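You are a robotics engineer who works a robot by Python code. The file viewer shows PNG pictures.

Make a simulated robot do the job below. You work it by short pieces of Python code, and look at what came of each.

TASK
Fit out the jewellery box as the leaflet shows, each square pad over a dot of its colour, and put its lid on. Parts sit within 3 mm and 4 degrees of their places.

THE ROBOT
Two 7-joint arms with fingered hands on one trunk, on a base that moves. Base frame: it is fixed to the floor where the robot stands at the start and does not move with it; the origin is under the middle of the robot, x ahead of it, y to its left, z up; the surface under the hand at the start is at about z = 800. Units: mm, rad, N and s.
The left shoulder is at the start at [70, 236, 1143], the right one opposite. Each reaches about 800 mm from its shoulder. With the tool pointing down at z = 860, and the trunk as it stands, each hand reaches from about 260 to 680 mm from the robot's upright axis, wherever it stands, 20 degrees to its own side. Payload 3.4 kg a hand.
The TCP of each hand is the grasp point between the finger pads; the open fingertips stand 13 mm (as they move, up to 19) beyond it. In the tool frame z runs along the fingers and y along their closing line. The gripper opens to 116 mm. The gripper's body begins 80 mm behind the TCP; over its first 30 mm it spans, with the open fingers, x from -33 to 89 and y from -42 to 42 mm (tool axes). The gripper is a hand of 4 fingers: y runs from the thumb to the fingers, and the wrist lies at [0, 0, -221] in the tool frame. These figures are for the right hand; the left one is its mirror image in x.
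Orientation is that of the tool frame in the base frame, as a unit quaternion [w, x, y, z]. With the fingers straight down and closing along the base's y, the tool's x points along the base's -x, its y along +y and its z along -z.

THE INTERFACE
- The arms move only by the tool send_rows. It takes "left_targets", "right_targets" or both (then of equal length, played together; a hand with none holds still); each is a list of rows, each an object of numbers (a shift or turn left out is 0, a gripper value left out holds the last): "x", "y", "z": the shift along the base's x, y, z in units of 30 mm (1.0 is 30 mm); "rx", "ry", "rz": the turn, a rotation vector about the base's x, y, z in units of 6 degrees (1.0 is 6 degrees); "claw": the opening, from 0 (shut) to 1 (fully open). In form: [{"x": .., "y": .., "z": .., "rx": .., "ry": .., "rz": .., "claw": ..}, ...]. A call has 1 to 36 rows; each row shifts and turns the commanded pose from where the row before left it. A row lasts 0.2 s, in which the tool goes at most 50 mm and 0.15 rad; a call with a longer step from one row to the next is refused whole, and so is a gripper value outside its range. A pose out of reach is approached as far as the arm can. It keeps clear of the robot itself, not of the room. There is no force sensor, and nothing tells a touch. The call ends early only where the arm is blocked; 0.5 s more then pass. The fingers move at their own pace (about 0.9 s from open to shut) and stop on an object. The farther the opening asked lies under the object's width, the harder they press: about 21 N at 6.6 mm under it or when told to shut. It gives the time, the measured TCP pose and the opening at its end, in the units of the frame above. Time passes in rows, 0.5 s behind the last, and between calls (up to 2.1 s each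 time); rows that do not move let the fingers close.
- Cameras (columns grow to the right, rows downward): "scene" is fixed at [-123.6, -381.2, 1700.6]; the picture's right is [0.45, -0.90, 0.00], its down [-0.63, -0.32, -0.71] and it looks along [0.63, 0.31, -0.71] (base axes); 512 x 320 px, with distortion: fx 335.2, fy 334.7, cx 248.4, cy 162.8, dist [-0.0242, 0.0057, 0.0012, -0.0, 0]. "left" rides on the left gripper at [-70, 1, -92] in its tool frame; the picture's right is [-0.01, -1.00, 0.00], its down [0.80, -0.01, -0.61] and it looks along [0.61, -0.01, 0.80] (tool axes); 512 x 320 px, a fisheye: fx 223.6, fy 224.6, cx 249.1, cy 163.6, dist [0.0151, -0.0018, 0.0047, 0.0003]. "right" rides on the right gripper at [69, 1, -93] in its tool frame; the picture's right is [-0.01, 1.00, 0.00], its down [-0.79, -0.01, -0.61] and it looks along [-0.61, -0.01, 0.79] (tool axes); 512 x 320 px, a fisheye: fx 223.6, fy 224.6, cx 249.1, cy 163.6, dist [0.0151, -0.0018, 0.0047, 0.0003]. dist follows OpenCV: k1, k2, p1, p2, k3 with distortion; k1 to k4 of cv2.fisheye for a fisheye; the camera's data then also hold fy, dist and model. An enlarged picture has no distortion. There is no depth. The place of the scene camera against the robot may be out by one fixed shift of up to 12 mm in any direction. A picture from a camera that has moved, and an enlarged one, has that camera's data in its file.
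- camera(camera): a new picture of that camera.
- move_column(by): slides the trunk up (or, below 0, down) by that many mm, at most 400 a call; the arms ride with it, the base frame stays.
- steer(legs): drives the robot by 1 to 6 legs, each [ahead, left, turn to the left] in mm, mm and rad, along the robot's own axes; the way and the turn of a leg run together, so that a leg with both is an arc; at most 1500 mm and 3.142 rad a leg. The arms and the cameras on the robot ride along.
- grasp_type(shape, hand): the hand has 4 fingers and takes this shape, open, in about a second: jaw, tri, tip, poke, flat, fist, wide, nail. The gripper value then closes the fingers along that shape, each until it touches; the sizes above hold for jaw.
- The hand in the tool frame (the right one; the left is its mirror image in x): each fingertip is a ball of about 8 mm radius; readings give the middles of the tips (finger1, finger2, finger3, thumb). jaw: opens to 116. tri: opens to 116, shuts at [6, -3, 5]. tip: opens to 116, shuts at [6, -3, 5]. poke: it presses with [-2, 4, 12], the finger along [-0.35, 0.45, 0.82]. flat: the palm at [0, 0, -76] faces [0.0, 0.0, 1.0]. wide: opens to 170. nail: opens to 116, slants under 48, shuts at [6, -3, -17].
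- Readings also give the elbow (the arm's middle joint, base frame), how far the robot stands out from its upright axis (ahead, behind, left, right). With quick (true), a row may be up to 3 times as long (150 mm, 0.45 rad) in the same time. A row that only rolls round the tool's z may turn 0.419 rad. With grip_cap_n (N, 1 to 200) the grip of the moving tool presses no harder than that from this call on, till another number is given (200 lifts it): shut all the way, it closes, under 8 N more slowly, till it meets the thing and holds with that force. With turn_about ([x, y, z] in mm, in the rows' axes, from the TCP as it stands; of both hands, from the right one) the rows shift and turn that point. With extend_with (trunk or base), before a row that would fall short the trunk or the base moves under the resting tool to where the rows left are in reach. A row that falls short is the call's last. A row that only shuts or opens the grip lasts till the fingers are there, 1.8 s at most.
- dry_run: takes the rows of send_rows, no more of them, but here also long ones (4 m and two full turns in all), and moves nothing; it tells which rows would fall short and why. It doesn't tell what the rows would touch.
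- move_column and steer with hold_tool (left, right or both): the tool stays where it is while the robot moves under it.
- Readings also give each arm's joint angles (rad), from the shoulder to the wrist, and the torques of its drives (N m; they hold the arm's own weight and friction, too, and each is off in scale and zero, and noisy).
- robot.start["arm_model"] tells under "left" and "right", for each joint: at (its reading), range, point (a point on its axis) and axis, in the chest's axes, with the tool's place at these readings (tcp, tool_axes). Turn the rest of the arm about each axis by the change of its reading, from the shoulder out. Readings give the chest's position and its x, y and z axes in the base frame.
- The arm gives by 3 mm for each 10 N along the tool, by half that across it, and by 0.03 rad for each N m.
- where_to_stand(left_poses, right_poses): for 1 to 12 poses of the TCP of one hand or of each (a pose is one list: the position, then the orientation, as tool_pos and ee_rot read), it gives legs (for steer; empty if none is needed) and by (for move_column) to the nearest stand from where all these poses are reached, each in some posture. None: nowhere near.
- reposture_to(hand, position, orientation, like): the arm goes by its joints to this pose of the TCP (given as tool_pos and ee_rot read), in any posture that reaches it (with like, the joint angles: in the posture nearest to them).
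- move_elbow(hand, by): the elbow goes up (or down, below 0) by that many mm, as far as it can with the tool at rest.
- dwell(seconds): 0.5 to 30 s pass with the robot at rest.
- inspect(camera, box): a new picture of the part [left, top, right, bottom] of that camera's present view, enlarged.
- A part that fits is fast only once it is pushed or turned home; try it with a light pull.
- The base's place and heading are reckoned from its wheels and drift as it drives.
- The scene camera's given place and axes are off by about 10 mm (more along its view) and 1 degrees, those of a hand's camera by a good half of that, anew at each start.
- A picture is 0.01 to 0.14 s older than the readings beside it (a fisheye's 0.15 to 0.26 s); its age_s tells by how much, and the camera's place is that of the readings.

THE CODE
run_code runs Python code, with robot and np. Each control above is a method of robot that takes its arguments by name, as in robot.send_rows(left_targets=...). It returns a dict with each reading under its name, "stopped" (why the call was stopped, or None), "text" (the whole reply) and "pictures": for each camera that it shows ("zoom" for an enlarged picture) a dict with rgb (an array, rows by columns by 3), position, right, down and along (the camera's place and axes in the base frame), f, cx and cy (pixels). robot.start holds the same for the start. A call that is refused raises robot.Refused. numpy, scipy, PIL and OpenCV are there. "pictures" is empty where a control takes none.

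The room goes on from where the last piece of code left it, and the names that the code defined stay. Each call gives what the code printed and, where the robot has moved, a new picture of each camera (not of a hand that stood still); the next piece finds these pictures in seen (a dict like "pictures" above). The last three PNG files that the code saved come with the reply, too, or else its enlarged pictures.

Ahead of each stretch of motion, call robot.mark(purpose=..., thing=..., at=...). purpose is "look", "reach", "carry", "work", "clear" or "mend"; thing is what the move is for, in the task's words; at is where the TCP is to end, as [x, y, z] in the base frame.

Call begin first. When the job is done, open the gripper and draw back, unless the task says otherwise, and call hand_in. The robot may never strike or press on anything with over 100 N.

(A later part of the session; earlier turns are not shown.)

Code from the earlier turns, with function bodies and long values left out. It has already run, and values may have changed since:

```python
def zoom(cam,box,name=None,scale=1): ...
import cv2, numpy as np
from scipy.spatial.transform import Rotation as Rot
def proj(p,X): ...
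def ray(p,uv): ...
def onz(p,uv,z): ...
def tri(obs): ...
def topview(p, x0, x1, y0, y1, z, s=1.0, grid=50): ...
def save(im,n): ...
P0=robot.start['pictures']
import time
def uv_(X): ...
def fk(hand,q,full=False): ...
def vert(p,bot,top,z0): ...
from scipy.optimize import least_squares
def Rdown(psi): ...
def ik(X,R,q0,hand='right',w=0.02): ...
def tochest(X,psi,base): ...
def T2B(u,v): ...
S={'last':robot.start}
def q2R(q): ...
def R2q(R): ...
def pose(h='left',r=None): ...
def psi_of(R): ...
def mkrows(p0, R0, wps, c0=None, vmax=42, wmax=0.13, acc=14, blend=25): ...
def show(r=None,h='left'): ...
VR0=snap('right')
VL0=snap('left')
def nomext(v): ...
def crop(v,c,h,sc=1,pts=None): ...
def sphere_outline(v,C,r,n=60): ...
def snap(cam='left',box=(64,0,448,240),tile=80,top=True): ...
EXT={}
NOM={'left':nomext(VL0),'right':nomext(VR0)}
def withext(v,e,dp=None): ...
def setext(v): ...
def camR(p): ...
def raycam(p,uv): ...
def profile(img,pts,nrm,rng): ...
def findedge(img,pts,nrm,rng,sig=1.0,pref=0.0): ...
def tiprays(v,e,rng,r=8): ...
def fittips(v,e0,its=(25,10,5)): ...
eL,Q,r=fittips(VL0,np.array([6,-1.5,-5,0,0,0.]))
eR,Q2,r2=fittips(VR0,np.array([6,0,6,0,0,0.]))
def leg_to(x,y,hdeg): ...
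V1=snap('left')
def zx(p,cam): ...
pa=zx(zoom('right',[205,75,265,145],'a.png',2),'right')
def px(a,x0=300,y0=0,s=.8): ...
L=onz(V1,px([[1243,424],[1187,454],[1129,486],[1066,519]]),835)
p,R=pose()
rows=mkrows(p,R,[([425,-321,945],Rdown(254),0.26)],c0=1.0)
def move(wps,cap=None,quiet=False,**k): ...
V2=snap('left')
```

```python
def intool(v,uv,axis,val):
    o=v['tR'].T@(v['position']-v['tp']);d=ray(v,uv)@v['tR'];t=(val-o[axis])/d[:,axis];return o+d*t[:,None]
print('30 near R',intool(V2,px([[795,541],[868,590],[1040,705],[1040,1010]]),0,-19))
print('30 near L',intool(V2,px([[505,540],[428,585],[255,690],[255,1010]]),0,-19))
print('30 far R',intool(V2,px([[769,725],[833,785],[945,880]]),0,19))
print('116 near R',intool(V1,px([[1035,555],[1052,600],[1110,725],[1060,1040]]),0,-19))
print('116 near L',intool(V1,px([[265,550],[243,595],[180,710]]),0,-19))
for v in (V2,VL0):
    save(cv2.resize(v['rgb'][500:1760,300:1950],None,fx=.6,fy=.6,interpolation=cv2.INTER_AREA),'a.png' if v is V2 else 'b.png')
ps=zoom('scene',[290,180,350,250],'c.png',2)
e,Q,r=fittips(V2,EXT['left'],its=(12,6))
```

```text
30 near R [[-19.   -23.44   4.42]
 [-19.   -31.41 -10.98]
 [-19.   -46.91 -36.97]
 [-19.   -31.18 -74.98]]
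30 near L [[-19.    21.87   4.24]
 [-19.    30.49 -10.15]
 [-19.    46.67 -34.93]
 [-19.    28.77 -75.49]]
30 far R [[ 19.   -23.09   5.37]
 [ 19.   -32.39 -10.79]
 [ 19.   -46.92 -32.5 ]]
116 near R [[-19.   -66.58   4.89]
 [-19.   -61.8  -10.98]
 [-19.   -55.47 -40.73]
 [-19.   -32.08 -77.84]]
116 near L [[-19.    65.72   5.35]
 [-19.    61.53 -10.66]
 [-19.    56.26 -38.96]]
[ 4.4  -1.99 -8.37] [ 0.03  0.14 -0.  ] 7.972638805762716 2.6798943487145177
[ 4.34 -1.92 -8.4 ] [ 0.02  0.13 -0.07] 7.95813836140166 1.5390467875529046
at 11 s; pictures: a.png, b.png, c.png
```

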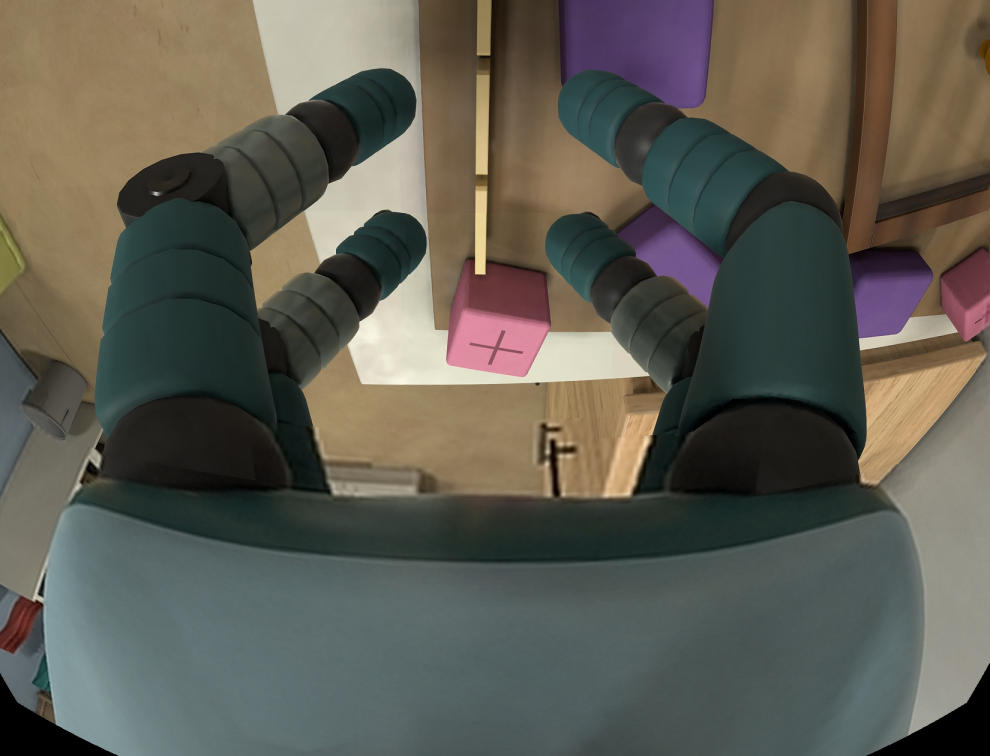

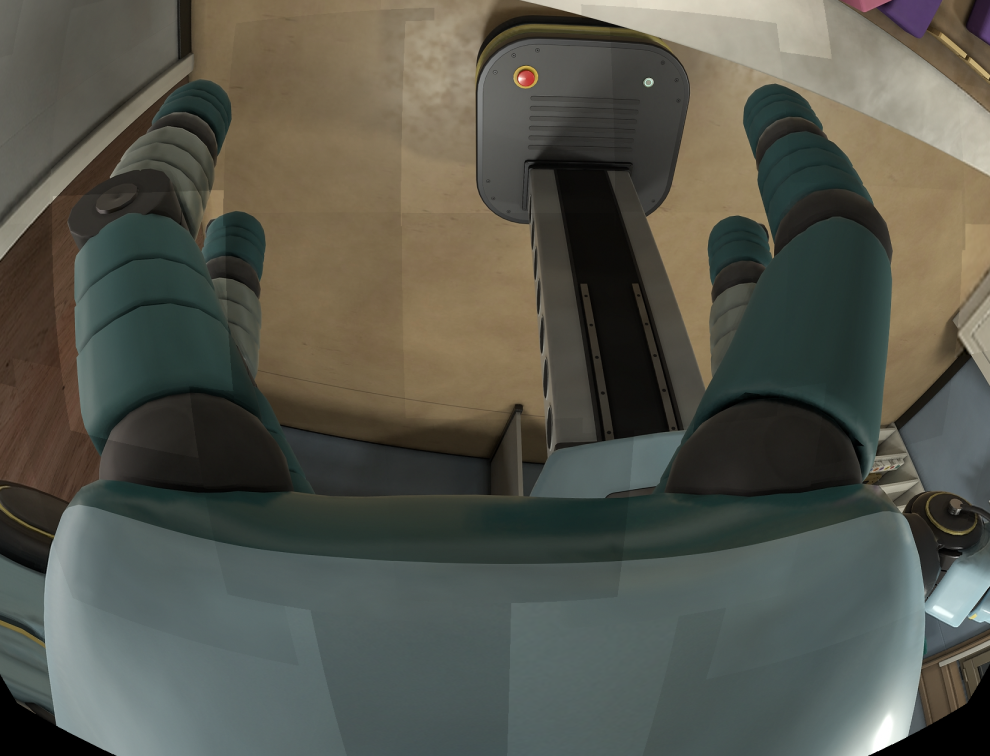

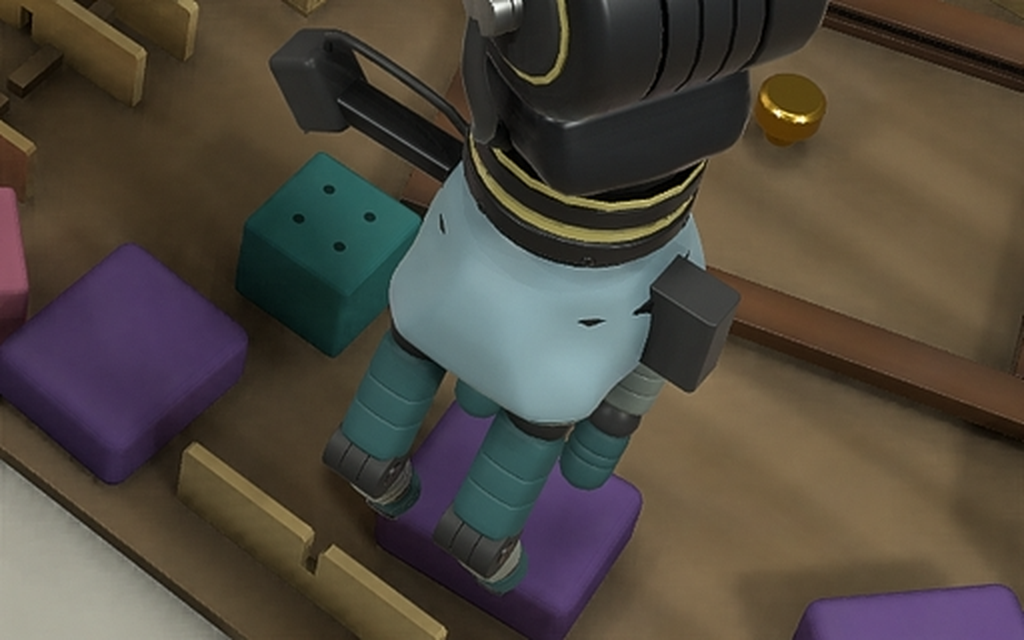

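```python
ba=np.radians(-8.7);bu=np.array([np.cos(ba),np.sin(ba),0]);bv=np.array([-np.sin(ba),np.cos(ba),0]);bc=np.array([689,550,0])
D=onz(VL0,px([[192,140],[232,77],[280,12],[271,119]],0,0,.6),810);print(np.c_[(D-bc)@bu,(D-bc)@bv])
D=onz(VR0,px([[1181,549]],0,0,.6),810);print(np.c_[(D-bc)@bu,(D-bc)@bv])
pz=zoom('scene',[160,25,262,145])
sc=P0['scene']
# straighten the leaflet, panel by panel, from sharp crops
src=np.array([[190,31],[252,69.5],[224.5,140],[167,93]],float)
Hm=cv2.getPerspectiveTransform(np.float32([[0,0],[1400,0],[1400,1200],[0,1200]]),np.float32(src))
gx,gy=np.meshgrid(np.arange(1400),np.arange(900));g=cv2.perspectiveTransform(np.dstack([gx,gy]).astype(np.float32),Hm)
d=raycam(sc,g.reshape(-1,2));out=np.zeros((900,1400,3),np.uint8)
for b in ([170,30,250,83],[175,65,255,118]):
    q=zoom('scene',b);u=(d[:,0]/d[:,2]*q['f']+q['cx']).reshape(900,1400).astype(np.float32);v=(d[:,1]/d[:,2]*q['f']+q['cy']).reshape(900,1400).astype(np.float32)
    m=(u>0)&(u<511)&(v>0)&(v<319);out[m]=cv2.remap(q['rgb'],u,v,cv2.INTER_CUBIC)[m]
save(out,'a.png')
```

```text
[[-70.1   55.22]
 [-20.71   3.43]
 [ 28.78 -46.1 ]
 [-70.47 -47.53]]
[[42.32 63.4 ]]
at 11 s; pictures: a.png
```

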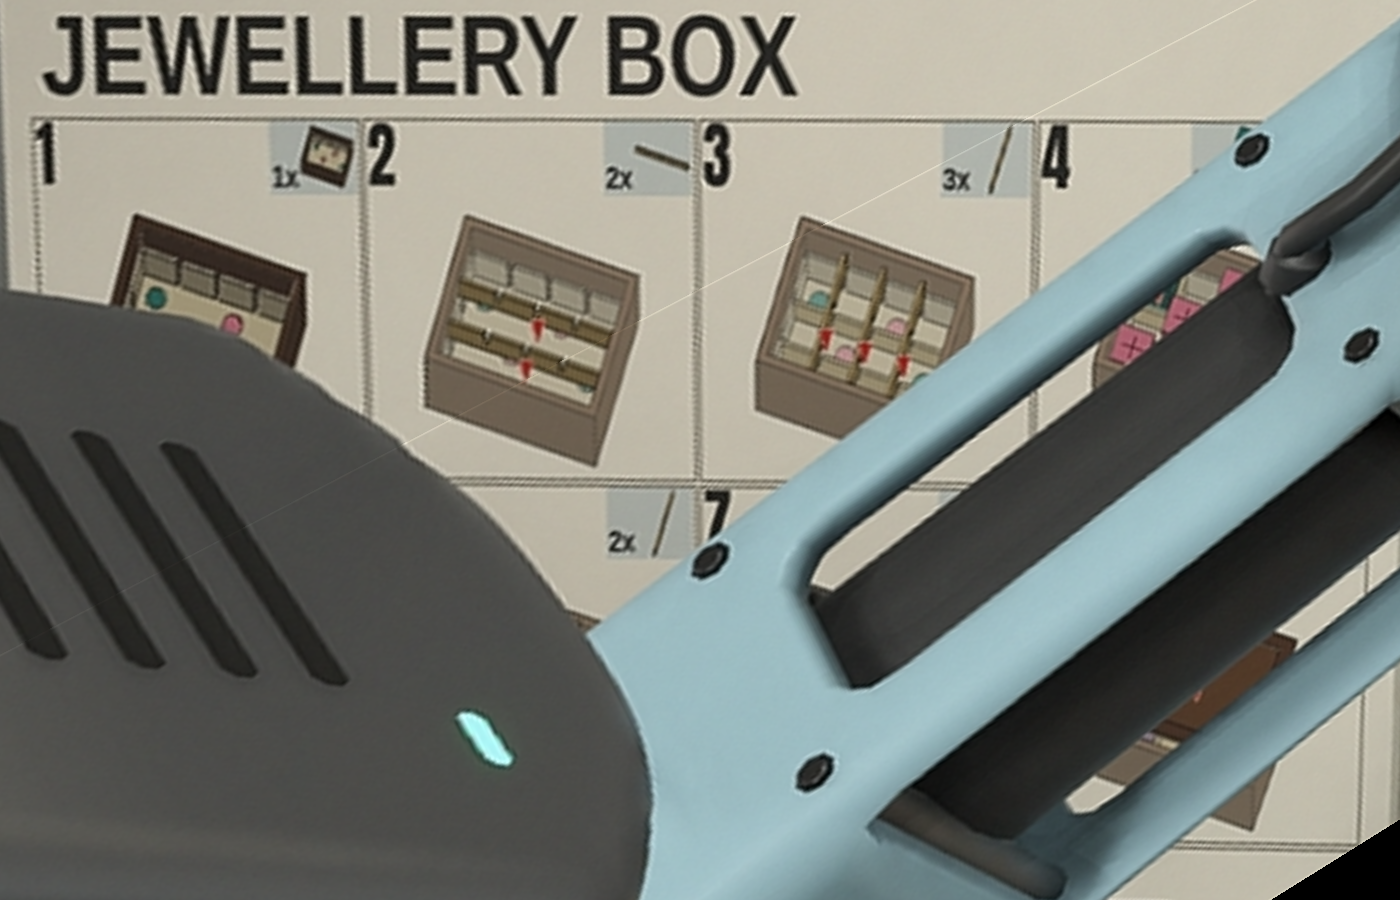

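```python
def pose6(p):
    # x,y,z,yaw(deg)[,roll,pitch (deg)]
    R=Rot.from_euler('ZYX',[p[3],p[5] if len(p)>4 else 0,p[4] if len(p)>4 else 0],degrees=True).as_matrix();return np.array(p[:3],float),R
def rect(x0,x1,y0,y1,z): return [[(x0,y0,z),(x1,y0,z)],[(x0,y1,z),(x1,y1,z)],[(x0,y0,z),(x0,y1,z)],[(x1,y0,z),(x1,y1,z)]]
def obb(x0,x1,y0,y1,z0,z1): return (np.array([x0+x1,y0+y1,z0+z1])/2,np.abs(np.array([x1-x0,y1-y0,z1-z0]))/2)
def g_div(d,notches,up):
    # origin: middle of the bottom edge, x along it
    L,t,h,p,w,dep,ch=d;a=L/2;b=t/2;N=[n*p for n in notches];sg=[];oc=[]
    zt,zo=(h,0) if up else (0,h);s=-1 if up else 1;zn=zt+s*dep
    xs=[-a]+[x for n in N for x in (n-w/2,n+w/2)]+[a]
    for i in range(0,len(xs),2):
        x0,x1=xs[i],xs[i+1]
        for y in (-b,b): sg.append([(x0+2,y,zt),(x1-2,y,zt)])
        oc.append(obb(x0,x1,-b,b,zt,zn))
        if up:
            sg.append([(x0+ch,-b,zt),(x0+ch,b,zt)]);sg.append([(x1-ch,-b,zt),(x1-ch,b,zt)])
    if not up:
        for x in (-a+ch,a-ch): sg.append([(x,-b,h),(x,b,h)])
    oc.append(obb(-a,a,-b,b,zn,zo))
    for y in (-b,b):
        sg.append([(-a+3,y,zo),(a-3,y,zo)])
        for x in (-a,a): sg.append([(x,y,3),(x,y,h-3)])
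        for n in N:
            for x in (n-w/2,n+w/2): sg.append([(x,y,zt+s*3),(x,y,zn)])
            sg.append([(n-w/2,y,zn),(n+w/2,y,zn)])
    return np.array(sg,float),oc
def g_board(d):
    a,b,h=d;return np.array(rect(-a/2,a/2,-b/2,b/2,h),float),[obb(-a/2,a/2,-b/2,b/2,0,h)]
def g_lid(d):
    a,b,w,h=d;a/=2;b/=2
    return np.array(rect(-a,a,-b,b,h)+rect(-a+w,a-w,-b+w,b-w,h),float),[obb(-a,a,-b,-b+w,3,h),obb(-a,a,b-w,b,3,h),obb(-a,-a+w,-b,b,3,h),obb(a-w,a,-b,b,3,h)]
def g_tray(d):
    a,b,h,w,t,hd=d;a/=2;b/=2
    sg=rect(-a,a,-b,b,h)+rect(-a+w,a-w,-b+w,b-w,h)+rect(-a,a,-b,b,0)+[[(x,y,0),(x,y,h)] for x in (-a,a) for y in (-b,b)]
    for y in (-t/2,t/2): sg+=[[(-a+w,y,hd),(-40,y,hd)],[(40,y,hd),(a-w,y,hd)]]
    return np.array(sg,float),[obb(-a,a,-b,-b+w,0,h),obb(-a,a,b-w,b,0,h),obb(-a,-a+w,-b,b,0,h),obb(a-w,a,-b,b,0,h),obb(-a,a,-b,b,0,3),obb(-a,a,-t/2,t/2,0,hd)]
def g_cross(d):
    a,h,l,w=d;sg=[]
    for s in (-1,1):
        for k in (-1,1): sg+=[[(s*2,k*w/2,h),(s*l,k*w/2,h)],[(k*w/2,s*2,h),(k*w/2,s*l,h)]]
    return np.array(sg,float),[obb(-a/2,a/2,-a/2,a/2,0,h-.1)]
def g_dots(d):
    a,h,p,r=d;sg=[];t=np.linspace(0,2*np.pi,9)[:-1]
    for x in (-p,p):
        for y in (-p,p):
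            for q in t: c=np.array([x+r*np.cos(q),y+r*np.sin(q),h]);e=np.array([-np.sin(q),np.cos(q),0])*.3;sg.append([c-e,c+e])
    return np.array(sg,float),[obb(-a/2,a/2,-a/2,a/2,0,h-.1)]
def g_block(d): return np.zeros((0,2,3)),[obb(-d[0]/2,d[0]/2,-d[1]/2,d[1]/2,0,d[2])]
GEO=dict(LD=lambda d:g_div(d,(-1,0,1),True),SD=lambda d:g_div(d,(-.5,.5),False),TD=lambda d:g_div(d,(0,),False),board=g_board,lid=g_lid,tray=g_tray,pink=g_cross,teal=g_dots,cush=g_block)
def fingercaps(v):
    caps=[]
    for tp in v['tips']:
        B=np.array([np.sign(tp[0])*19,np.sign(tp[1])*30,-76.]);d=tp-B;D=np.linalg.norm(d);d=d/D;a=(44**2-47**2+D*D)/(2*D);h=np.sqrt(max(44**2-a*a,0))
        n=np.array([0,np.sign(tp[1]),0.]);n-=d*(n@d);n/=np.linalg.norm(n);K=B+a*d+h*n
        caps+=[(tp,K,11.5),(K,B,15)]
    return caps
def visible(v,X,occ,fing=True):
    o=v['position'];D=X-o;ok=np.ones(len(X),bool)
    for t,R,c,hf in occ:
        oo=R.T@(o-t)-c;dd=D@R;dd=np.where(np.abs(dd)<1e-9,1e-9,dd);h=np.maximum(hf-0.12,0.01)
        t1=(-h-oo)/dd;t2=(h-oo)/dd;a=np.minimum(t1,t2).max(1);b=np.maximum(t1,t2).min(1);ok&=~((a<b)&(a<1)&(b>0))
    if fing and 'tips' in v:
        L=np.linalg.norm(D,axis=1);u=D/L[:,None]
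        for A,B,r in fingercaps(v):
            for s in np.linspace(0,1,9):
                c=v['tp']+v['tR']@(A+s*(B-A))-o;al=u@c;rr=r if r>12 else 9.2+s*4.5;ok&=~((al<L+4)&(c@c-al**2<rr*rr))
    if 'tips' in v:
        c=D@camR(v);ok&=np.arctan2(c[:,1],c[:,2])<0.42
    return ok
PAR={}
def objpose(o,P,v=None):
    t,R=pose6(P[o['pose']])
    if o.get('in'):
        if o['in']=='tool': F=v['tR']@np.diag([1,-1,-1.]);return v['tp']+F@t,F@R
        t0,R0=pose6(P[o['in']]);return t0+R0@t,R0@R
    return t,R
def viewof(V,P):
    v=V['v']
    if 'cam' not in v: return v
    w=withext(v,P['ext_'+v['cam']],P.get(V.get('dp')))
    if V.get('stand'):
        s=P[V['stand']];R=Rot.from_euler('z',s[2],degrees=True).as_matrix();c=np.array([550,0,0.]);T=lambda x:R@(x-c)+c+[s[0],s[1],0]
        w.update(position=T(w['position']),tp=T(w['tp']),tR=R@w['tR'],right=R@w['right'],down=R@w['down'],along=R@w['along'])
    return w
def worldsegs(V,P,w,cache):
    SG=[];OC=[]
    for o in V['objs']:
        k=o['kind']
        if k not in cache: cache[k]=GEO[k](P[k])
        sg,oc=cache[k];t,R=objpose(o,P,w);SG.append(sg@R.T+t);OC+=[(t,R,c,h) for c,h in oc]
    return SG,OC
def measure(V,P,rng,step=4.,gmin=2.0):
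    w=viewof(V,P);SG,OC=worldsegs(V,P,w,{});ob=np.concatenate([np.full(len(s),i) for i,s in enumerate(SG)]);SG=np.concatenate(SG);idx=[];X=[];Dr=[]
    for i,(a,b) in enumerate(SG):
        if V['objs'][ob[i]].get('occ'): continue
        L=np.linalg.norm(b-a);n=int(np.clip(L/step,1 if L<2 else 3,24));s=(np.arange(n)+.5)/n
        if 2<L<9: s=np.array([.3,.5,.7]);n=3
        idx+=[i]*n;X.append(a+s[:,None]*(b-a));Dr.append(np.tile((b-a)/L,(n,1)))
    X=np.concatenate(X);Dr=np.concatenate(Dr);idx=np.array(idx);k=visible(w,X,OC);X,Dr,idx=X[k],Dr[k],idx[k]
    uv=proj(w,X);tn=proj(w,X+.3*Dr)-uv;ln=np.linalg.norm(tn,axis=1);tn/=np.maximum(ln,1e-9)[:,None];H,W=w['rgb'].shape[:2]
    dist=np.linalg.norm(X-w['position'],axis=1)
    k=(uv[:,0]>8)&(uv[:,1]>8)&(uv[:,0]<W-8)&(uv[:,1]<H-8)&(ln>0.3*w['f']/dist*0.12);k[k]=w['rgb'][uv[k,1].astype(int),uv[k,0].astype(int)].sum(1)>0
    uv,tn,idx,X=uv[k],tn[k],idx[k],X[k]
    q,g=findedge(w['rgb'],uv,np.c_[-tn[:,1],tn[:,0]],rng,pref=1.5)
    k=g>gmin;cnt=np.bincount(idx[k],minlength=len(SG))
    V['obs']=dict(idx=idx[k],d=raycam(w,q[k]),q=q[k],ob=ob[idx[k]],w=np.minimum(1,np.sqrt(6/np.maximum(cnt[idx[k]],1)))*np.minimum(1,g[k]/5))
def resid(V,P,cache):
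    w=viewof(V,P);SG=np.concatenate(worldsegs(V,P,w,cache)[0])[V['obs']['idx']]-w['position']
    n=np.cross(SG[:,0],SG[:,1]);n/=np.linalg.norm(n,axis=1)[:,None]
    return np.einsum('ij,ij->i',n,V['obs']['d']@camR(w).T)*w['f']
def fit(Vs,free,rngs=(12,6,3),sig=1.0,verbose=True,extra=None,mean=None):
    # free: name -> prior sigma per entry (0 = fixed)
    keys=[(k,i) for k,s in free.items() for i in range(len(PAR[k])) if np.broadcast_to(s,len(PAR[k]))[i]>0]
    sg=np.array([np.broadcast_to(free[k],len(PAR[k]))[i] for k,i in keys],float)
    m0=np.array([(mean or {}).get(k,PAR[k])[i] for k,i in keys],float)
    def mk(z):
        P=dict(PAR)
        for k in free: P[k]=np.array(PAR[k],float)
        for (k,i),val in zip(keys,m0+z*sg): P[k][i]=val
        return P
    z=(np.array([PAR[k][i] for k,i in keys])-m0)/sg
    for rng in rngs:
        P=mk(z)
        for V in Vs: measure(V,P,rng)
        sc=max(sig,rng/4)
        for it in range(6):
            def f(z,only=None):
                P=mk(z);c={};r=np.concatenate([resid(V,P,c) for V in Vs]);return r,(extra(P) if extra else np.zeros(0))
            r,ex=f(z);w0=np.concatenate([V['obs']['w'] for V in Vs]);wt=w0/sc/np.sqrt(1+(r/sc)**2)
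            if it%3==0:
                J=[];Je=[]
                for j in range(len(z)):
                    zz=z.copy();zz[j]+=1e-3;a,b=f(zz);J.append((a-r)/1e-3);Je.append((b-ex)/1e-3)
                J=np.array(J).T;Je=np.array(Je).T.reshape(len(ex),len(z))
            A=J*wt[:,None];Hs=A.T@A+Je.T@Je+np.eye(len(z));z=z-np.linalg.solve(Hs,A.T@(r*wt)+Je.T@ex+z)
    PAR.update(mk(z));sd=np.sqrt(np.diag(np.linalg.inv(Hs)))*sg
    if verbose:
        for V in Vs:
            r=resid(V,PAR,{});print(' view n',len(r),'med|r| %.2f'%np.median(np.abs(r)),'inl %.2f'%np.mean(np.abs(r)<1.5))
        for k in free:
            m=1000 if k.startswith('dp') or k.startswith('ext') else 1;val=PAR[k].copy();s_=np.zeros(len(val))
            for (kk,i),s in zip(keys,sd):
                if kk==k: s_[i]=s
            if m>1: val[3:]=np.degrees(val[3:]);s_[3:]=np.degrees(s_[3:])
            print(' ',k,val,'+-',s_)
def overlay(V,name,roi=None,sc=.8,pts=True,lines=True):
    w=viewof(V,PAR);SG,OC=worldsegs(V,PAR,w,{});SG=np.concatenate(SG);H,W=w['rgb'].shape[:2];roi=roi or (300,0,1950,1300)
    im=cv2.resize(w['rgb'][roi[1]:roi[3],roi[0]:roi[2]],None,fx=sc,fy=sc,interpolation=cv2.INTER_AREA if sc<1 else cv2.INTER_CUBIC)
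    T=lambda q:np.round((q-roi[:2]+.5)*sc-.5).astype(int)
    if lines:
        X=np.concatenate([a+np.linspace(0,1,max(2,int(np.linalg.norm(b-a)/1.2)))[:,None]*(b-a) for a,b in SG]);X=X[visible(w,X,OC)]
        for q in T(proj(w,X)): cv2.rectangle(im,(int(q[0]),int(q[1])),(int(q[0]),int(q[1])),(255,0,0),2 if False else 1);cv2.rectangle(im,(int(q[0]),int(q[1])),(int(q[0])+1,int(q[1])+1),(255,0,0),1)
    if pts and 'obs' in V:
        r=np.abs(resid(V,PAR,{}))
        for q,e in zip(T(V['obs']['q']),r): cv2.circle(im,(int(q[0]),int(q[1])),1,(0,255,0) if e<1.5 else (0,120,255),-1)
    save(im,name)
for v,n in ((V1,'V1'),(V2,'V2')): print(n,v['position'])
pairs={'pinkX':((1290,398),(662,863)),'LDend':((1243,424),(641,765)),'n1':((1187,454),(642,640)),'n2':((1129,486),(645,484)),'n3':((1066,519),(648,297)),'teal':((923,434),(1059,99)),'lidc':((879,355),(1135,157))}
for k,(a,b) in pairs.items(): print(k,tri([(V1,px(a)),(V2,px(b))]))
print(onz(V2,px([[641,765],[652,103],[642,640],[645,484],[648,297]]),835))
```

```text
V1 [ 713.31 -215.09 1216.34]
V2 [ 434.02 -256.91 1027.8 ]
pinkX (array([ 382.11, -452.16,  859.61]), [2.479530280871037, 2.4795302808711153])
LDend (array([ 385.45, -412.73,  848.33]), [2.661656268744954, 2.661656268744701])
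n1 (array([ 399.9 , -363.65,  847.8 ]), [3.6679171689399723, 3.667917168939819])
n2 (array([ 413.72, -316.47,  846.89]), [4.163583013011557, 4.163583013011473])
n3 (array([ 427.21, -269.02,  843.45]), [4.181252905464168, 4.181252905464055])
teal (array([ 540.89, -233.3 ,  851.27]), [3.612806797571319, 3.6128067975713694])
lidc (array([ 581.16, -247.93,  824.85]), [3.725392184771539, 3.7253921847715783])
[[ 380.23 -427.82  835.  ]
 [ 442.48 -223.54  835.  ]
 [ 395.98 -375.67  835.  ]
 [ 411.66 -325.05  835.  ]
 [ 427.16 -273.95  835.  ]]
at 11 s; pictures: none, as the robot has not moved
```

```python
TIPS=[]
def addtips(v,e): TIPS.append((v,[raycam(v,q) for q in tiprays(v,e,6)]))
addtips(VL0,eL);addtips(V2,e);addtips(VR0,eR)
def tipres(P):
    res=[]
    for v,Q in TIPS:
        t,R=NOM[v['cam']];e=P['ext_'+v['cam']];Rc=Rot.from_rotvec(e[3:]).as_matrix()@R
        for q,tp in zip(Q,v['tips']):
            res.append(np.clip(np.linalg.norm(np.cross(tp-t-e[:3],q@Rc.T),axis=1)-8,-1.5,1.5)/0.5/np.sqrt(len(q))*1.4)
    return np.concatenate(res)
PAR['ext_left']=eL.copy();PAR['ext_right']=eR.copy();PAR['st1']=np.zeros(3)
p6=lambda a:px(a,0,0,.6)
pts={k:[(1,px(a)),(2,px(b))] for k,(a,b) in pairs.items()}
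pts['pinkX']+=[(3,p6((337,260))),(0,p6((1229,427)))];pts['teal']+=[(3,p6((634,424))),(0,p6((1161,241)))]
pts['LDend']+=[(3,p6((387,250)))];pts['n1']+=[(3,p6((446,258)))];pts['n2']+=[(3,p6((509,268)))];pts['n3']+=[(3,p6((575,281)))];pts['lidc']+=[(3,p6((623,453)))]
pts['pink2']=[(1,px((855,634))),(3,p6((777,344))),(0,p6((1058,279)))];pts['teal2']=[(1,px((721,693))),(3,p6((877,387))),(0,p6((977,216)))]
pts['bc']=[(1,px((608,760))),(3,p6((977,374))),(0,p6((800,186)))]
pts['knob']=[(1,px((913,98))),(3,p6((511,544)))]
pts['tray']=[(1,px((697,347))),(3,p6((693,528)))]
VV=[dict(v=VL0),dict(v=V1,stand='st1'),dict(v=V2,stand='st1'),dict(v=VR0)]
names=list(pts);X0=np.array([tri([(VV[i]['v'],q) for i,q in pts[k]])[0] for k in names])
def f(x):
    P=dict(ext_left=x[:6],ext_right=x[6:12],st1=x[12:15]);X=x[15:].reshape(-1,3);W=[viewof(V,P) for V in VV];r=[]
    for k,Xk in zip(names,X):
        for i,q in pts[k]: r.append((proj(W[i],Xk)[0]-q)/2)
    return np.r_[np.concatenate(r),tipres(P),x[:3]/8,x[3:6]/.012,x[6:9]/8,x[9:12]/.012,x[12:14]/20,x[14]/2]
s=least_squares(f,np.r_[eL,eR,0,0,0,X0.ravel()],loss='soft_l1',x_scale='jac');x=s.x
print(x[:3],np.degrees(x[3:6]),x[6:9],np.degrees(x[9:12]),x[12:15],s.cost)
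for k,Xk in zip(names,x[15:].reshape(-1,3)): print(k,Xk)
print(s.fun[:70]*2)
```

```text
[ 6.57 -2.   -7.24] [ 0.09 -0.48 -0.02] [8.69 0.69 4.6 ] [-0.09 -0.41  0.23] [3.08 4.97 0.32] 20.91448892987961
pinkX [ 384.54 -458.55  850.25]
LDend [ 387.23 -418.1   837.56]
n1 [ 402.35 -367.04  838.19]
n2 [ 417.24 -317.28  838.77]
n3 [ 432.09 -267.18  838.2 ]
teal [ 547.7  -229.21  851.91]
lidc [ 589.26 -243.35  824.71]
pink2 [ 481.46 -116.8   849.59]
teal2 [513.97 -29.87 849.39]
bc [512.48  93.96 803.67]
knob [ 680.09 -358.95  841.55]
tray [ 666.56 -179.23  837.2 ]
[-0.26 -0.33  0.49  0.65  0.71  0.35 -3.25  2.22 -0.22 -0.37 -0.74  0.   -0.1   0.97  2.46 -0.8  -0.28 -0.44  0.6   0.31  2.44 -1.52 -0.66 -0.78 -0.03  0.8
  0.89 -0.8  -0.22  0.04  1.03  0.34  0.62  2.08  0.66 -0.09 -2.55 -1.1  -1.49 -2.92 -1.84  1.22  0.74  0.03 -3.27 -2.13 -0.39  0.2  -0.45  0.22 -0.17  0.37
 -0.05  0.42 -0.15 -0.68  0.29 -0.7  -0.29 -1.29  0.78  0.74  0.08  1.13  0.2  -0.2   0.38 -0.09  0.06 -0.06]
at 11 s; pictures: none, as the robot has not moved
```

```python
PAR['ext_left']=x[:6].copy();PAR['ext_right']=x[6:12].copy();PAR['st1']=x[12:15].copy()
W=[viewof(V,PAR) for V in VV]
def line2pose(w,a,b,ztop,z0=806):
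    A,B=onz(w,[a,b],ztop);c=(A+B)/2;d=B-A;print('len',np.linalg.norm(d));return np.array([c[0],c[1],z0,np.degrees(np.arctan2(d[1],d[0]))])
PAR['LD']=np.array([209,5.5,32,52.2,6.5,16,1.]);PAR['SD']=np.array([157,5.5,32,52.2,6.5,16,1.]);PAR['TD']=np.array([145,5,21,0,6,10,1.])
PAR['LD1']=np.array([417.2,-317.3,806,73.4])
PAR['SD1']=line2pose(W[1],px((795,566)),px((585,682)),838);PAR['SD2']=line2pose(W[1],px((743,483)),px((526,613)),838);PAR['SD3']=line2pose(W[1],px((715,439)),px((494,579)),838)
PAR['TD1']=line2pose(W[1],px((611,741)),px((481,596)),827);PAR['TD2']=line2pose(W[1],px((435,97)),px((236,261)),827)
T=onz(W[1],px([(544,101),(243,331),(396,531),(698,346)]),834);print(T,np.linalg.norm(np.diff(np.r_[T,T[:1]],axis=0),axis=1))
PAR['tray1']=np.r_[T.mean(0)[:2],806,73.5]
T=onz(W[3],px([(623,451),(635,596),(405,459)],0,0,.6),822);print(T,np.linalg.norm(T[1]-T[0]),np.linalg.norm(T[2]-T[0]))
T=onz(W[1],px([(623,141),(879,355),(1131,113)]),822);print(T,np.linalg.norm(np.diff(T,axis=0),axis=1))
print(onz(W[2],px([(1031,60),(1090,80),(1087,138),(1028,120)]),850));print(onz(W[2],px([(626,857),(697,870),(671,840),(654,886)]),850))
print(onz(W[1],px([(834,631),(876,637),(860,616),(850,652)]),850));print(onz(W[1],px([(703,688),(729,678),(738,698),(713,708)]),850))
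print(onz(W[1],px([(1206,142),(1219,125),(1236,149),(1223,165)]),850))
```

```text
len 153.86786201585178
len 153.2116001000106
len 154.82231633451994
len 141.19768349428145
len 144.74260911160508
[[ 811.97 -233.67  834.  ]
 [ 883.3   -38.32  834.  ]
 [ 735.79   14.08  834.  ]
 [ 666.11 -179.71  834.  ]] [207.97 156.55 205.94 155.53]
[[ 590.1  -241.85  822.  ]
 [ 771.99 -241.66  822.  ]
 [ 588.42 -458.27  822.  ]] 181.88507026324896 216.42927612720084
[[ 768.24 -240.96  822.  ]
 [ 588.19 -244.61  822.  ]
 [ 591.49 -477.35  822.  ]] [180.08 232.76]
[[ 542.9  -218.11  850.  ]
 [ 559.94 -223.04  850.  ]
 [ 555.17 -239.77  850.  ]
 [ 537.95 -234.99  850.  ]]
[[ 372.06 -451.46  850.  ]
 [ 396.43 -466.31  850.  ]
 [ 391.05 -446.56  850.  ]
 [ 377.64 -471.47  850.  ]]
[[ 493.36 -109.66  850.  ]
 [ 469.74 -124.75  850.  ]
 [ 488.99 -127.71  850.  ]
 [ 474.08 -106.25  850.  ]]
[[525.87 -25.82 850.  ]
 [518.58 -42.12 850.  ]
 [503.39 -34.59 850.  ]
 [510.22 -18.29 850.  ]]
[[ 558.61 -495.43  850.  ]
 [ 560.87 -513.1   850.  ]
 [ 542.72 -514.96  850.  ]
 [ 541.02 -497.59  850.  ]]
at 11 s; pictures: none, as the robot has not moved
```

```python
PAR['tray']=np.array([207,155,28,5,5,26.]);PAR['lid']=np.array([234,181,18,16.]);PAR['lid1']=np.array([680,-358.5,806,91.])
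PAR['pink']=np.array([44,44,14,1.5]);PAR['teal']=np.array([44,44,8.8,1.9])
PAR['pA']=np.array([514.5,-30.2,806,65.5]);PAR['pB']=np.array([481.5,-117,806,33.5]);PAR['pC']=np.array([549,-229,806,-16.]);PAR['pD']=np.array([550.8,-505.3,806,6.]);PAR['pE']=np.array([384.3,-459,806,-30.])
PAR['cush']=np.array([64,54,22.])
O=lambda k,p,**a:dict(kind=k,pose=p,**a)
parts=[O('LD','LD1'),O('SD','SD1'),O('SD','SD2'),O('SD','SD3'),O('TD','TD1'),O('TD','TD2'),O('tray','tray1'),O('lid','lid1'),O('teal','pA'),O('pink','pB'),O('teal','pC'),O('teal','pD'),O('pink','pE')]
A1=dict(v=V1,stand='st1',dp='dp1',objs=parts);A2=dict(v=V2,stand='st1',dp='dp2',objs=parts);A3=dict(v=VR0,objs=parts)
PAR['dp1']=np.zeros(6);PAR['dp2']=np.zeros(6);DP=[.3,.3,.3,.002,.002,.002]
EXTS=[8,8,8,.012,.012,.012];Z6=np.zeros(6)
free={o['pose']:[4,4,0,2] for o in parts}
free.update(LD=[3,.5,3,.5,1,2,.5],SD=[3,.5,3,.5,1,2,.5],TD=[3,.5,3,0,1,2,.5],tray=[3,3,3,1,1,3],lid=[3,3,3,2],pink=[0,3,0,.3],teal=[0,3,.3,.3])
t=time.time();fit([A1,A2,A3],free,rngs=(8,5))
print(time.time()-t)
overlay(A1,'a.png',pts=False);overlay(A3,'b.png',roi=(500,300,1700,1150),sc=1.1,pts=False)
```

```text
view n 1279 med|r| 0.74 inl 0.75
 view n 359 med|r| 0.33 inl 0.97
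 view n 1356 med|r| 0.87 inl 0.69
  LD1 [ 417.09 -317.58  806.     73.41] +- [0.04 0.08 0.   0.03]
  SD1 [559.83 -46.09 806.    73.4 ] +- [0.1  0.12 0.   0.12]
  SD2 [619.16 -63.84 806.    73.8 ] +- [0.1  0.12 0.   0.12]
  SD3 [648.37 -72.63 806.    73.56] +- [0.1  0.12 0.   0.12]
  TD1 [600.49  43.03 806.   -16.6 ] +- [0.16 0.18 0.   0.17]
  TD2 [ 889.14 -137.59  806.     69.76] +- [0.2  0.16 0.   0.19]
  tray1 [ 774.52 -109.47  806.     72.74] +- [0.16 0.16 0.   0.08]
  lid1 [ 680.21 -358.09  806.     91.03] +- [0.13 0.13 0.   0.07]
  pA [514.57 -30.31 806.    65.29] +- [0.16 0.15 0.   0.65]
  pB [ 481.59 -116.86  806.     31.05] +- [0.13 0.14 0.   0.59]
  pC [ 548.37 -229.16  806.    -16.53] +- [0.09 0.07 0.   0.33]
  pD [ 551.56 -505.13  806.      7.2 ] +- [0.17 0.21 0.   0.77]
  pE [ 383.89 -459.55  806.    -30.02] +- [0.12 0.22 0.   0.5 ]
  LD [209.41   4.97  32.35  51.82   5.74  15.39   0.19] +- [0.32 0.06 0.17 0.09 0.25 0.38 0.14]
  SD [156.95   4.6   33.11  51.95   4.96  17.29   0.02] +- [0.22 0.13 0.19 0.22 0.24 0.4  0.16]
  TD [147.14   4.53  21.67   0.     5.88  11.89   0.42] +- [0.38 0.22 0.31 0.   0.44 0.58 0.24]
  tray [204.93 154.18  29.03   3.17   3.94  26.48] +- [0.35 0.36 0.37 0.2  0.31 0.4 ]
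  lid [233.16 180.92  18.84  19.66] +- [0.27 0.23 0.12 0.17]
  pink [44.   43.62 14.    1.93] +- [0.   0.2  0.   0.11]
  teal [44.   44.93  8.77  1.99] +- [0.   0.14 0.04 0.04]
1.5551280975341797
at 11 s; pictures: a.png, b.png
```

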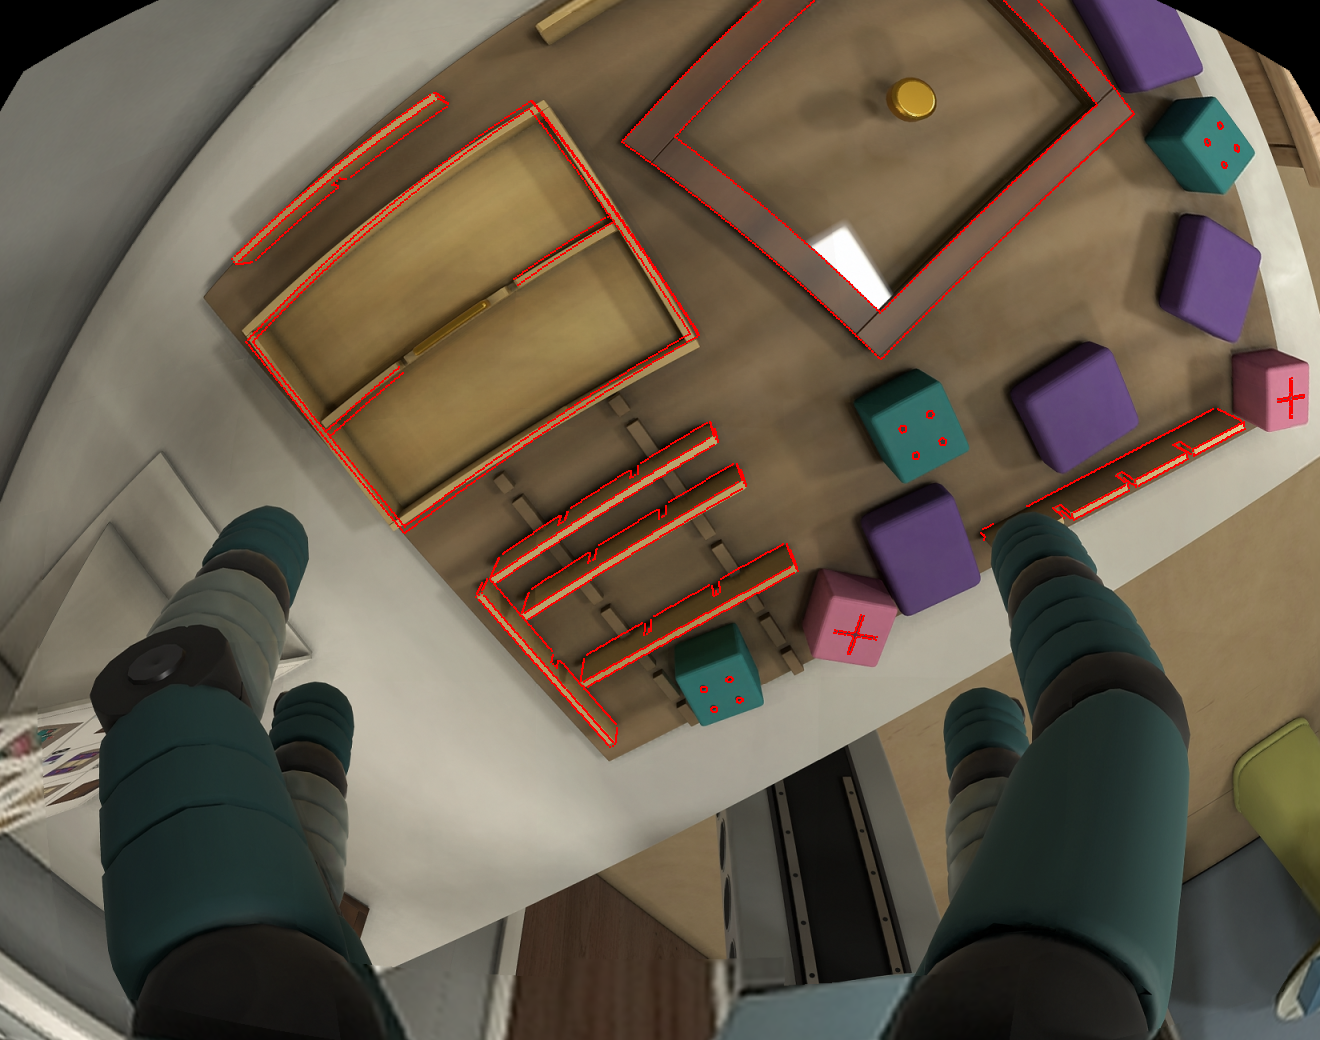

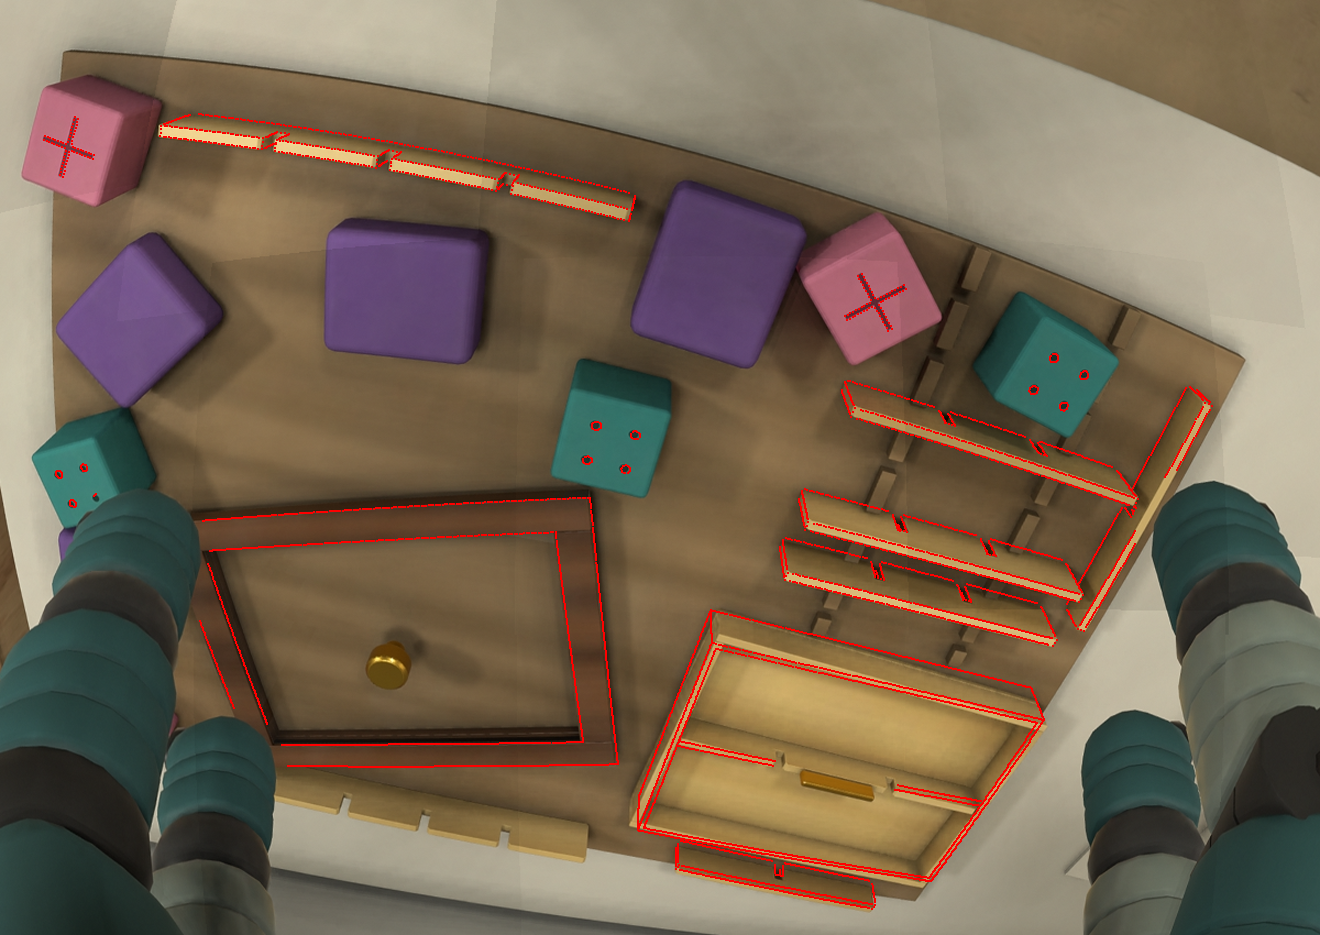

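```python
PAR['tray1']=np.array([774.3,-109.4,806,69.9]);PAR['tray']=np.array([207,155,28,5,5,26.]);PAR['brd']=np.zeros(4)
for o in parts: o['in']='brd'
free.update(brd=[0,0,3,0],ext_left=EXTS,ext_right=EXTS,st1=[10,10,1],dp1=DP,dp2=DP)
MEAN=dict(ext_left=Z6,ext_right=Z6,dp1=Z6,dp2=Z6)
fit([A1,A2,A3],free,rngs=(6,4,3,3),extra=tipres,mean=MEAN)
overlay(A2,'a.png',roi=(900,50,1750,1200),sc=1.0,lines=False)
```

```text
view n 1282 med|r| 0.30 inl 0.95
 view n 377 med|r| 0.18 inl 0.99
 view n 1315 med|r| 0.21 inl 0.95
  LD1 [ 414.92 -316.37  806.     73.38] +- [0.54 0.42 0.   0.17]
  SD1 [557.05 -44.91 806.    73.23] +- [0.65 0.53 0.   0.19]
  SD2 [616.23 -62.71 806.    73.4 ] +- [0.64 0.64 0.   0.19]
  SD3 [645.82 -71.52 806.    73.25] +- [0.65 0.7  0.   0.19]
  TD1 [598.37  43.63 806.   -16.65] +- [0.86 0.68 0.   0.21]
  TD2 [ 885.81 -137.24  806.     69.65] +- [0.82 1.33 0.   0.21]
  tray1 [ 772.89 -108.5   806.     69.77] +- [0.7  1.02 0.   0.17]
  lid1 [ 677.44 -357.34  806.     90.98] +- [0.73 0.8  0.   0.18]
  pA [512.21 -28.93 806.    64.97] +- [0.66 0.48 0.   0.49]
  pB [ 479.14 -115.97  806.     30.79] +- [0.5  0.38 0.   0.5 ]
  pC [ 545.67 -228.54  806.    -16.55] +- [0.47 0.45 0.   0.3 ]
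  pD [ 549.1  -503.38  806.      7.19] +- [1.01 0.68 0.   0.6 ]
  pE [ 381.91 -457.65  806.    -29.92] +- [0.87 0.62 0.   0.42]
  LD [208.84   4.97  29.41  51.66   5.82  15.22   0.06] +- [0.41 0.05 0.28 0.1  0.2  0.31 0.1 ]
  SD [156.96   5.1   29.17  51.96   5.01  14.97  -0.13] +- [0.28 0.1  0.23 0.19 0.19 0.3  0.13]
  TD [145.94   4.99  18.84   0.     5.41   9.74   0.14] +- [0.35 0.17 0.24 0.   0.31 0.37 0.19]
  tray [208.79 157.1   22.92   4.73   5.13  17.38] +- [0.36 0.3  0.28 0.11 0.18 0.35]
  lid [232.87 180.52  18.84  14.67] +- [0.39 0.3  0.1  0.3 ]
  pink [44.   40.89 14.    1.99] +- [0.   0.29 0.   0.09]
  teal [44.   40.85  8.74  1.98] +- [0.   0.25 0.03 0.03]
  brd [0.   0.   3.84 0.  ] +- [0.   0.   0.66 0.  ]
  ext_left [ 5.93 -1.78 -6.69  0.05 -0.11 -0.27] +- [0.3  0.29 0.35 0.08 0.09 0.13]
  ext_right [ 7.72  0.12  4.11 -0.33  0.03  0.22] +- [0.37 0.39 0.34 0.04 0.04 0.17]
  st1 [ 3.34  4.92 -0.03] +- [1.04 0.52 0.2 ]
  dp1 [ 0.12 -0.09  0.21  0.    0.16  0.02] +- [0.28 0.29 0.25 0.09 0.09 0.08]
  dp2 [-0.12  0.09 -0.22  0.19  0.14  0.07] +- [0.28 0.29 0.26 0.09 0.09 0.08]
at 11 s; pictures: a.png
```

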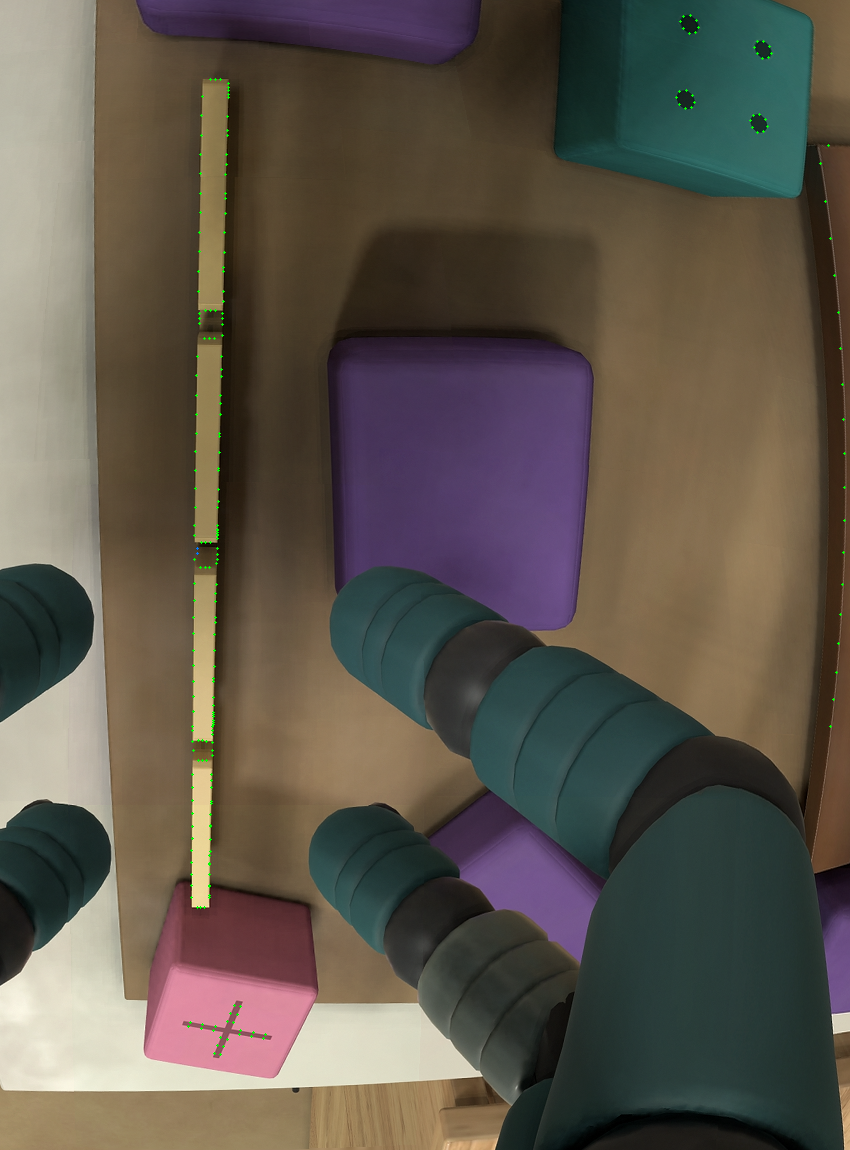

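```python
EXT['left']=PAR['ext_left'].copy();EXT['right']=PAR['ext_right'].copy()
def w2o(X,st):
    s=PAR[st];R=Rot.from_euler('z',s[2],degrees=True).as_matrix();c=np.array([550,0,0.]);return R.T@(np.array(X,float)-c-[s[0],s[1],0])+c
w=viewof(A2,PAR);t_,R_=objpose(parts[0],PAR)
print('cushion edge in divider frame',(onz(w,px([(743,325),(748,500)]),826)-t_)@R_)
G=w2o(t_,'st1')+[0,0,29.4-5];psi=PAR['LD1'][3]-PAR['st1'][2]+180;print(G,psi)
robot.mark(purpose='reach',thing='first long divider',at=G.tolist())
move([(G+[0,0,35],Rdown(psi),16/116),(G,Rdown(psi),16/116)],vmax=30,acc=10)
print(S['last']['left_fingertips'])
```

```text
cushion edge in divider frame [[ 44.17 -26.13  16.16]
 [ -8.89 -31.22  16.16]]
[ 411.74 -321.37  834.24] 253.4124894090029
rows 6 err [-0.94  2.27  0.56] [ 0.21 -0.28  0.01]
left pos [ 410.8 -319.1  834.8] psi 253.42 tilt [0.28 0.21] grip 14.6 stopped None
  q [1.689, -0.155, -1.962, 1.36, -1.361, 1.203, 2.047] elbow [584.1, -90.8, 1161.1] base [246.9, 62.8, -0.882] chest z 1141.0 t 13.1
[[-19.5, 15.8, 4.9], [19.0, 16.2, 5.5], [19.3, -16.3, 5.2], [-19.3, -15.9, 5.6]]
at 13 s; pictures: scene, left
```

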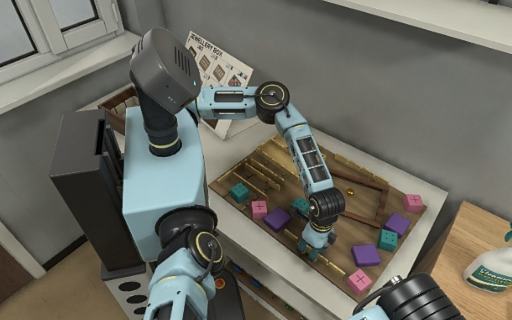

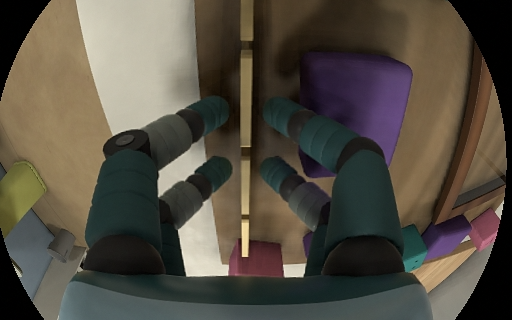

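```python
V3=snap('left',box=(140,0,380,280),tile=80)
PAR['dp3']=np.zeros(6);A3b=dict(v=V3,stand='st1',dp='dp3',objs=parts)
fit([A3b],dict(dp3=[1,1,1,.004,.004,.004]),rngs=(12,6,3))
w=viewof(A3b,PAR);t_,R_=objpose(parts[0],PAR);print('LD in tool',w['tR'].T@(t_-w['tp']),np.degrees(Rot.from_matrix(w['tR'].T@R_@np.diag([-1,1,-1])).as_rotvec()))
overlay(A3b,'a.png',roi=(700,0,1500,1400),sc=.75,lines=False)
```

```text
view n 174 med|r| 0.42 inl 0.96
  dp3 [ 1.53 -1.2  -0.58 -0.27 -0.21  0.08] +- [0.03 0.07 0.12 0.06 0.04 0.03]
LD in tool [ 1.22  0.47 24.37] [-0.48  0.08  0.09]
at 13 s; pictures: a.png
```

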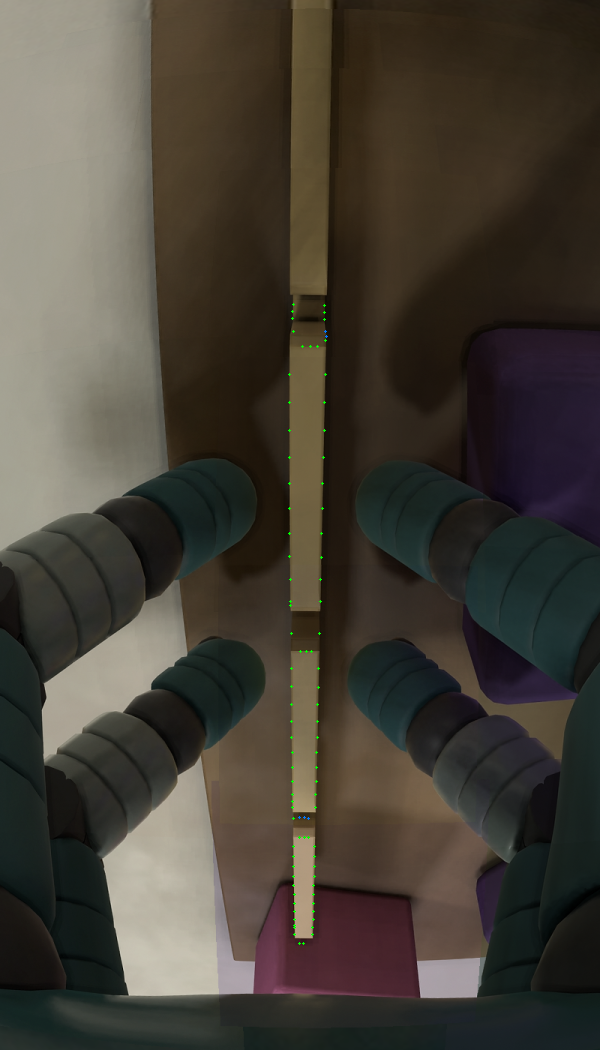

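```python
LOG=[]
def grip(c,cap=None):
    ex={} if cap is None else {'grip_cap_n':cap}
    S['last']=robot.send_rows(left_targets=[dict(claw=float(c))],**ex);S['claw']=c;print('grip',S['last']['left_grip_width'],S['last']['left_fingertips'],pose()[0])
grip(0,cap=14)
p,R=pose()
robot.mark(purpose='carry',thing='first long divider',at=[450,-220,965])
move([(p+[0,0,60],R),([450,-220,965],Rdown(250))],vmax=36,acc=10)
```

```text
grip 0.9 [[-18.7, 7.6, 5.4], [18.6, 8.2, 5.1], [19.3, -8.6, 5.0], [-18.3, -8.4, 4.0]] [ 411.  -319.   834.6]
rows 8 err [ 0.  -0.5 -1.5] [-0.33  0.47  0.05]
left pos [ 450.  -220.5  963.5] psi 250.05 tilt [-0.47 -0.33] grip 0.9 stopped None
  q [1.974, 0.269, -1.777, 1.93, -1.234, 1.346, 2.121] elbow [667.1, -8.1, 1244.3] base [246.9, 62.8, -0.882] chest z 1141.0 t 16.5
at 17 s; pictures: scene, left
```

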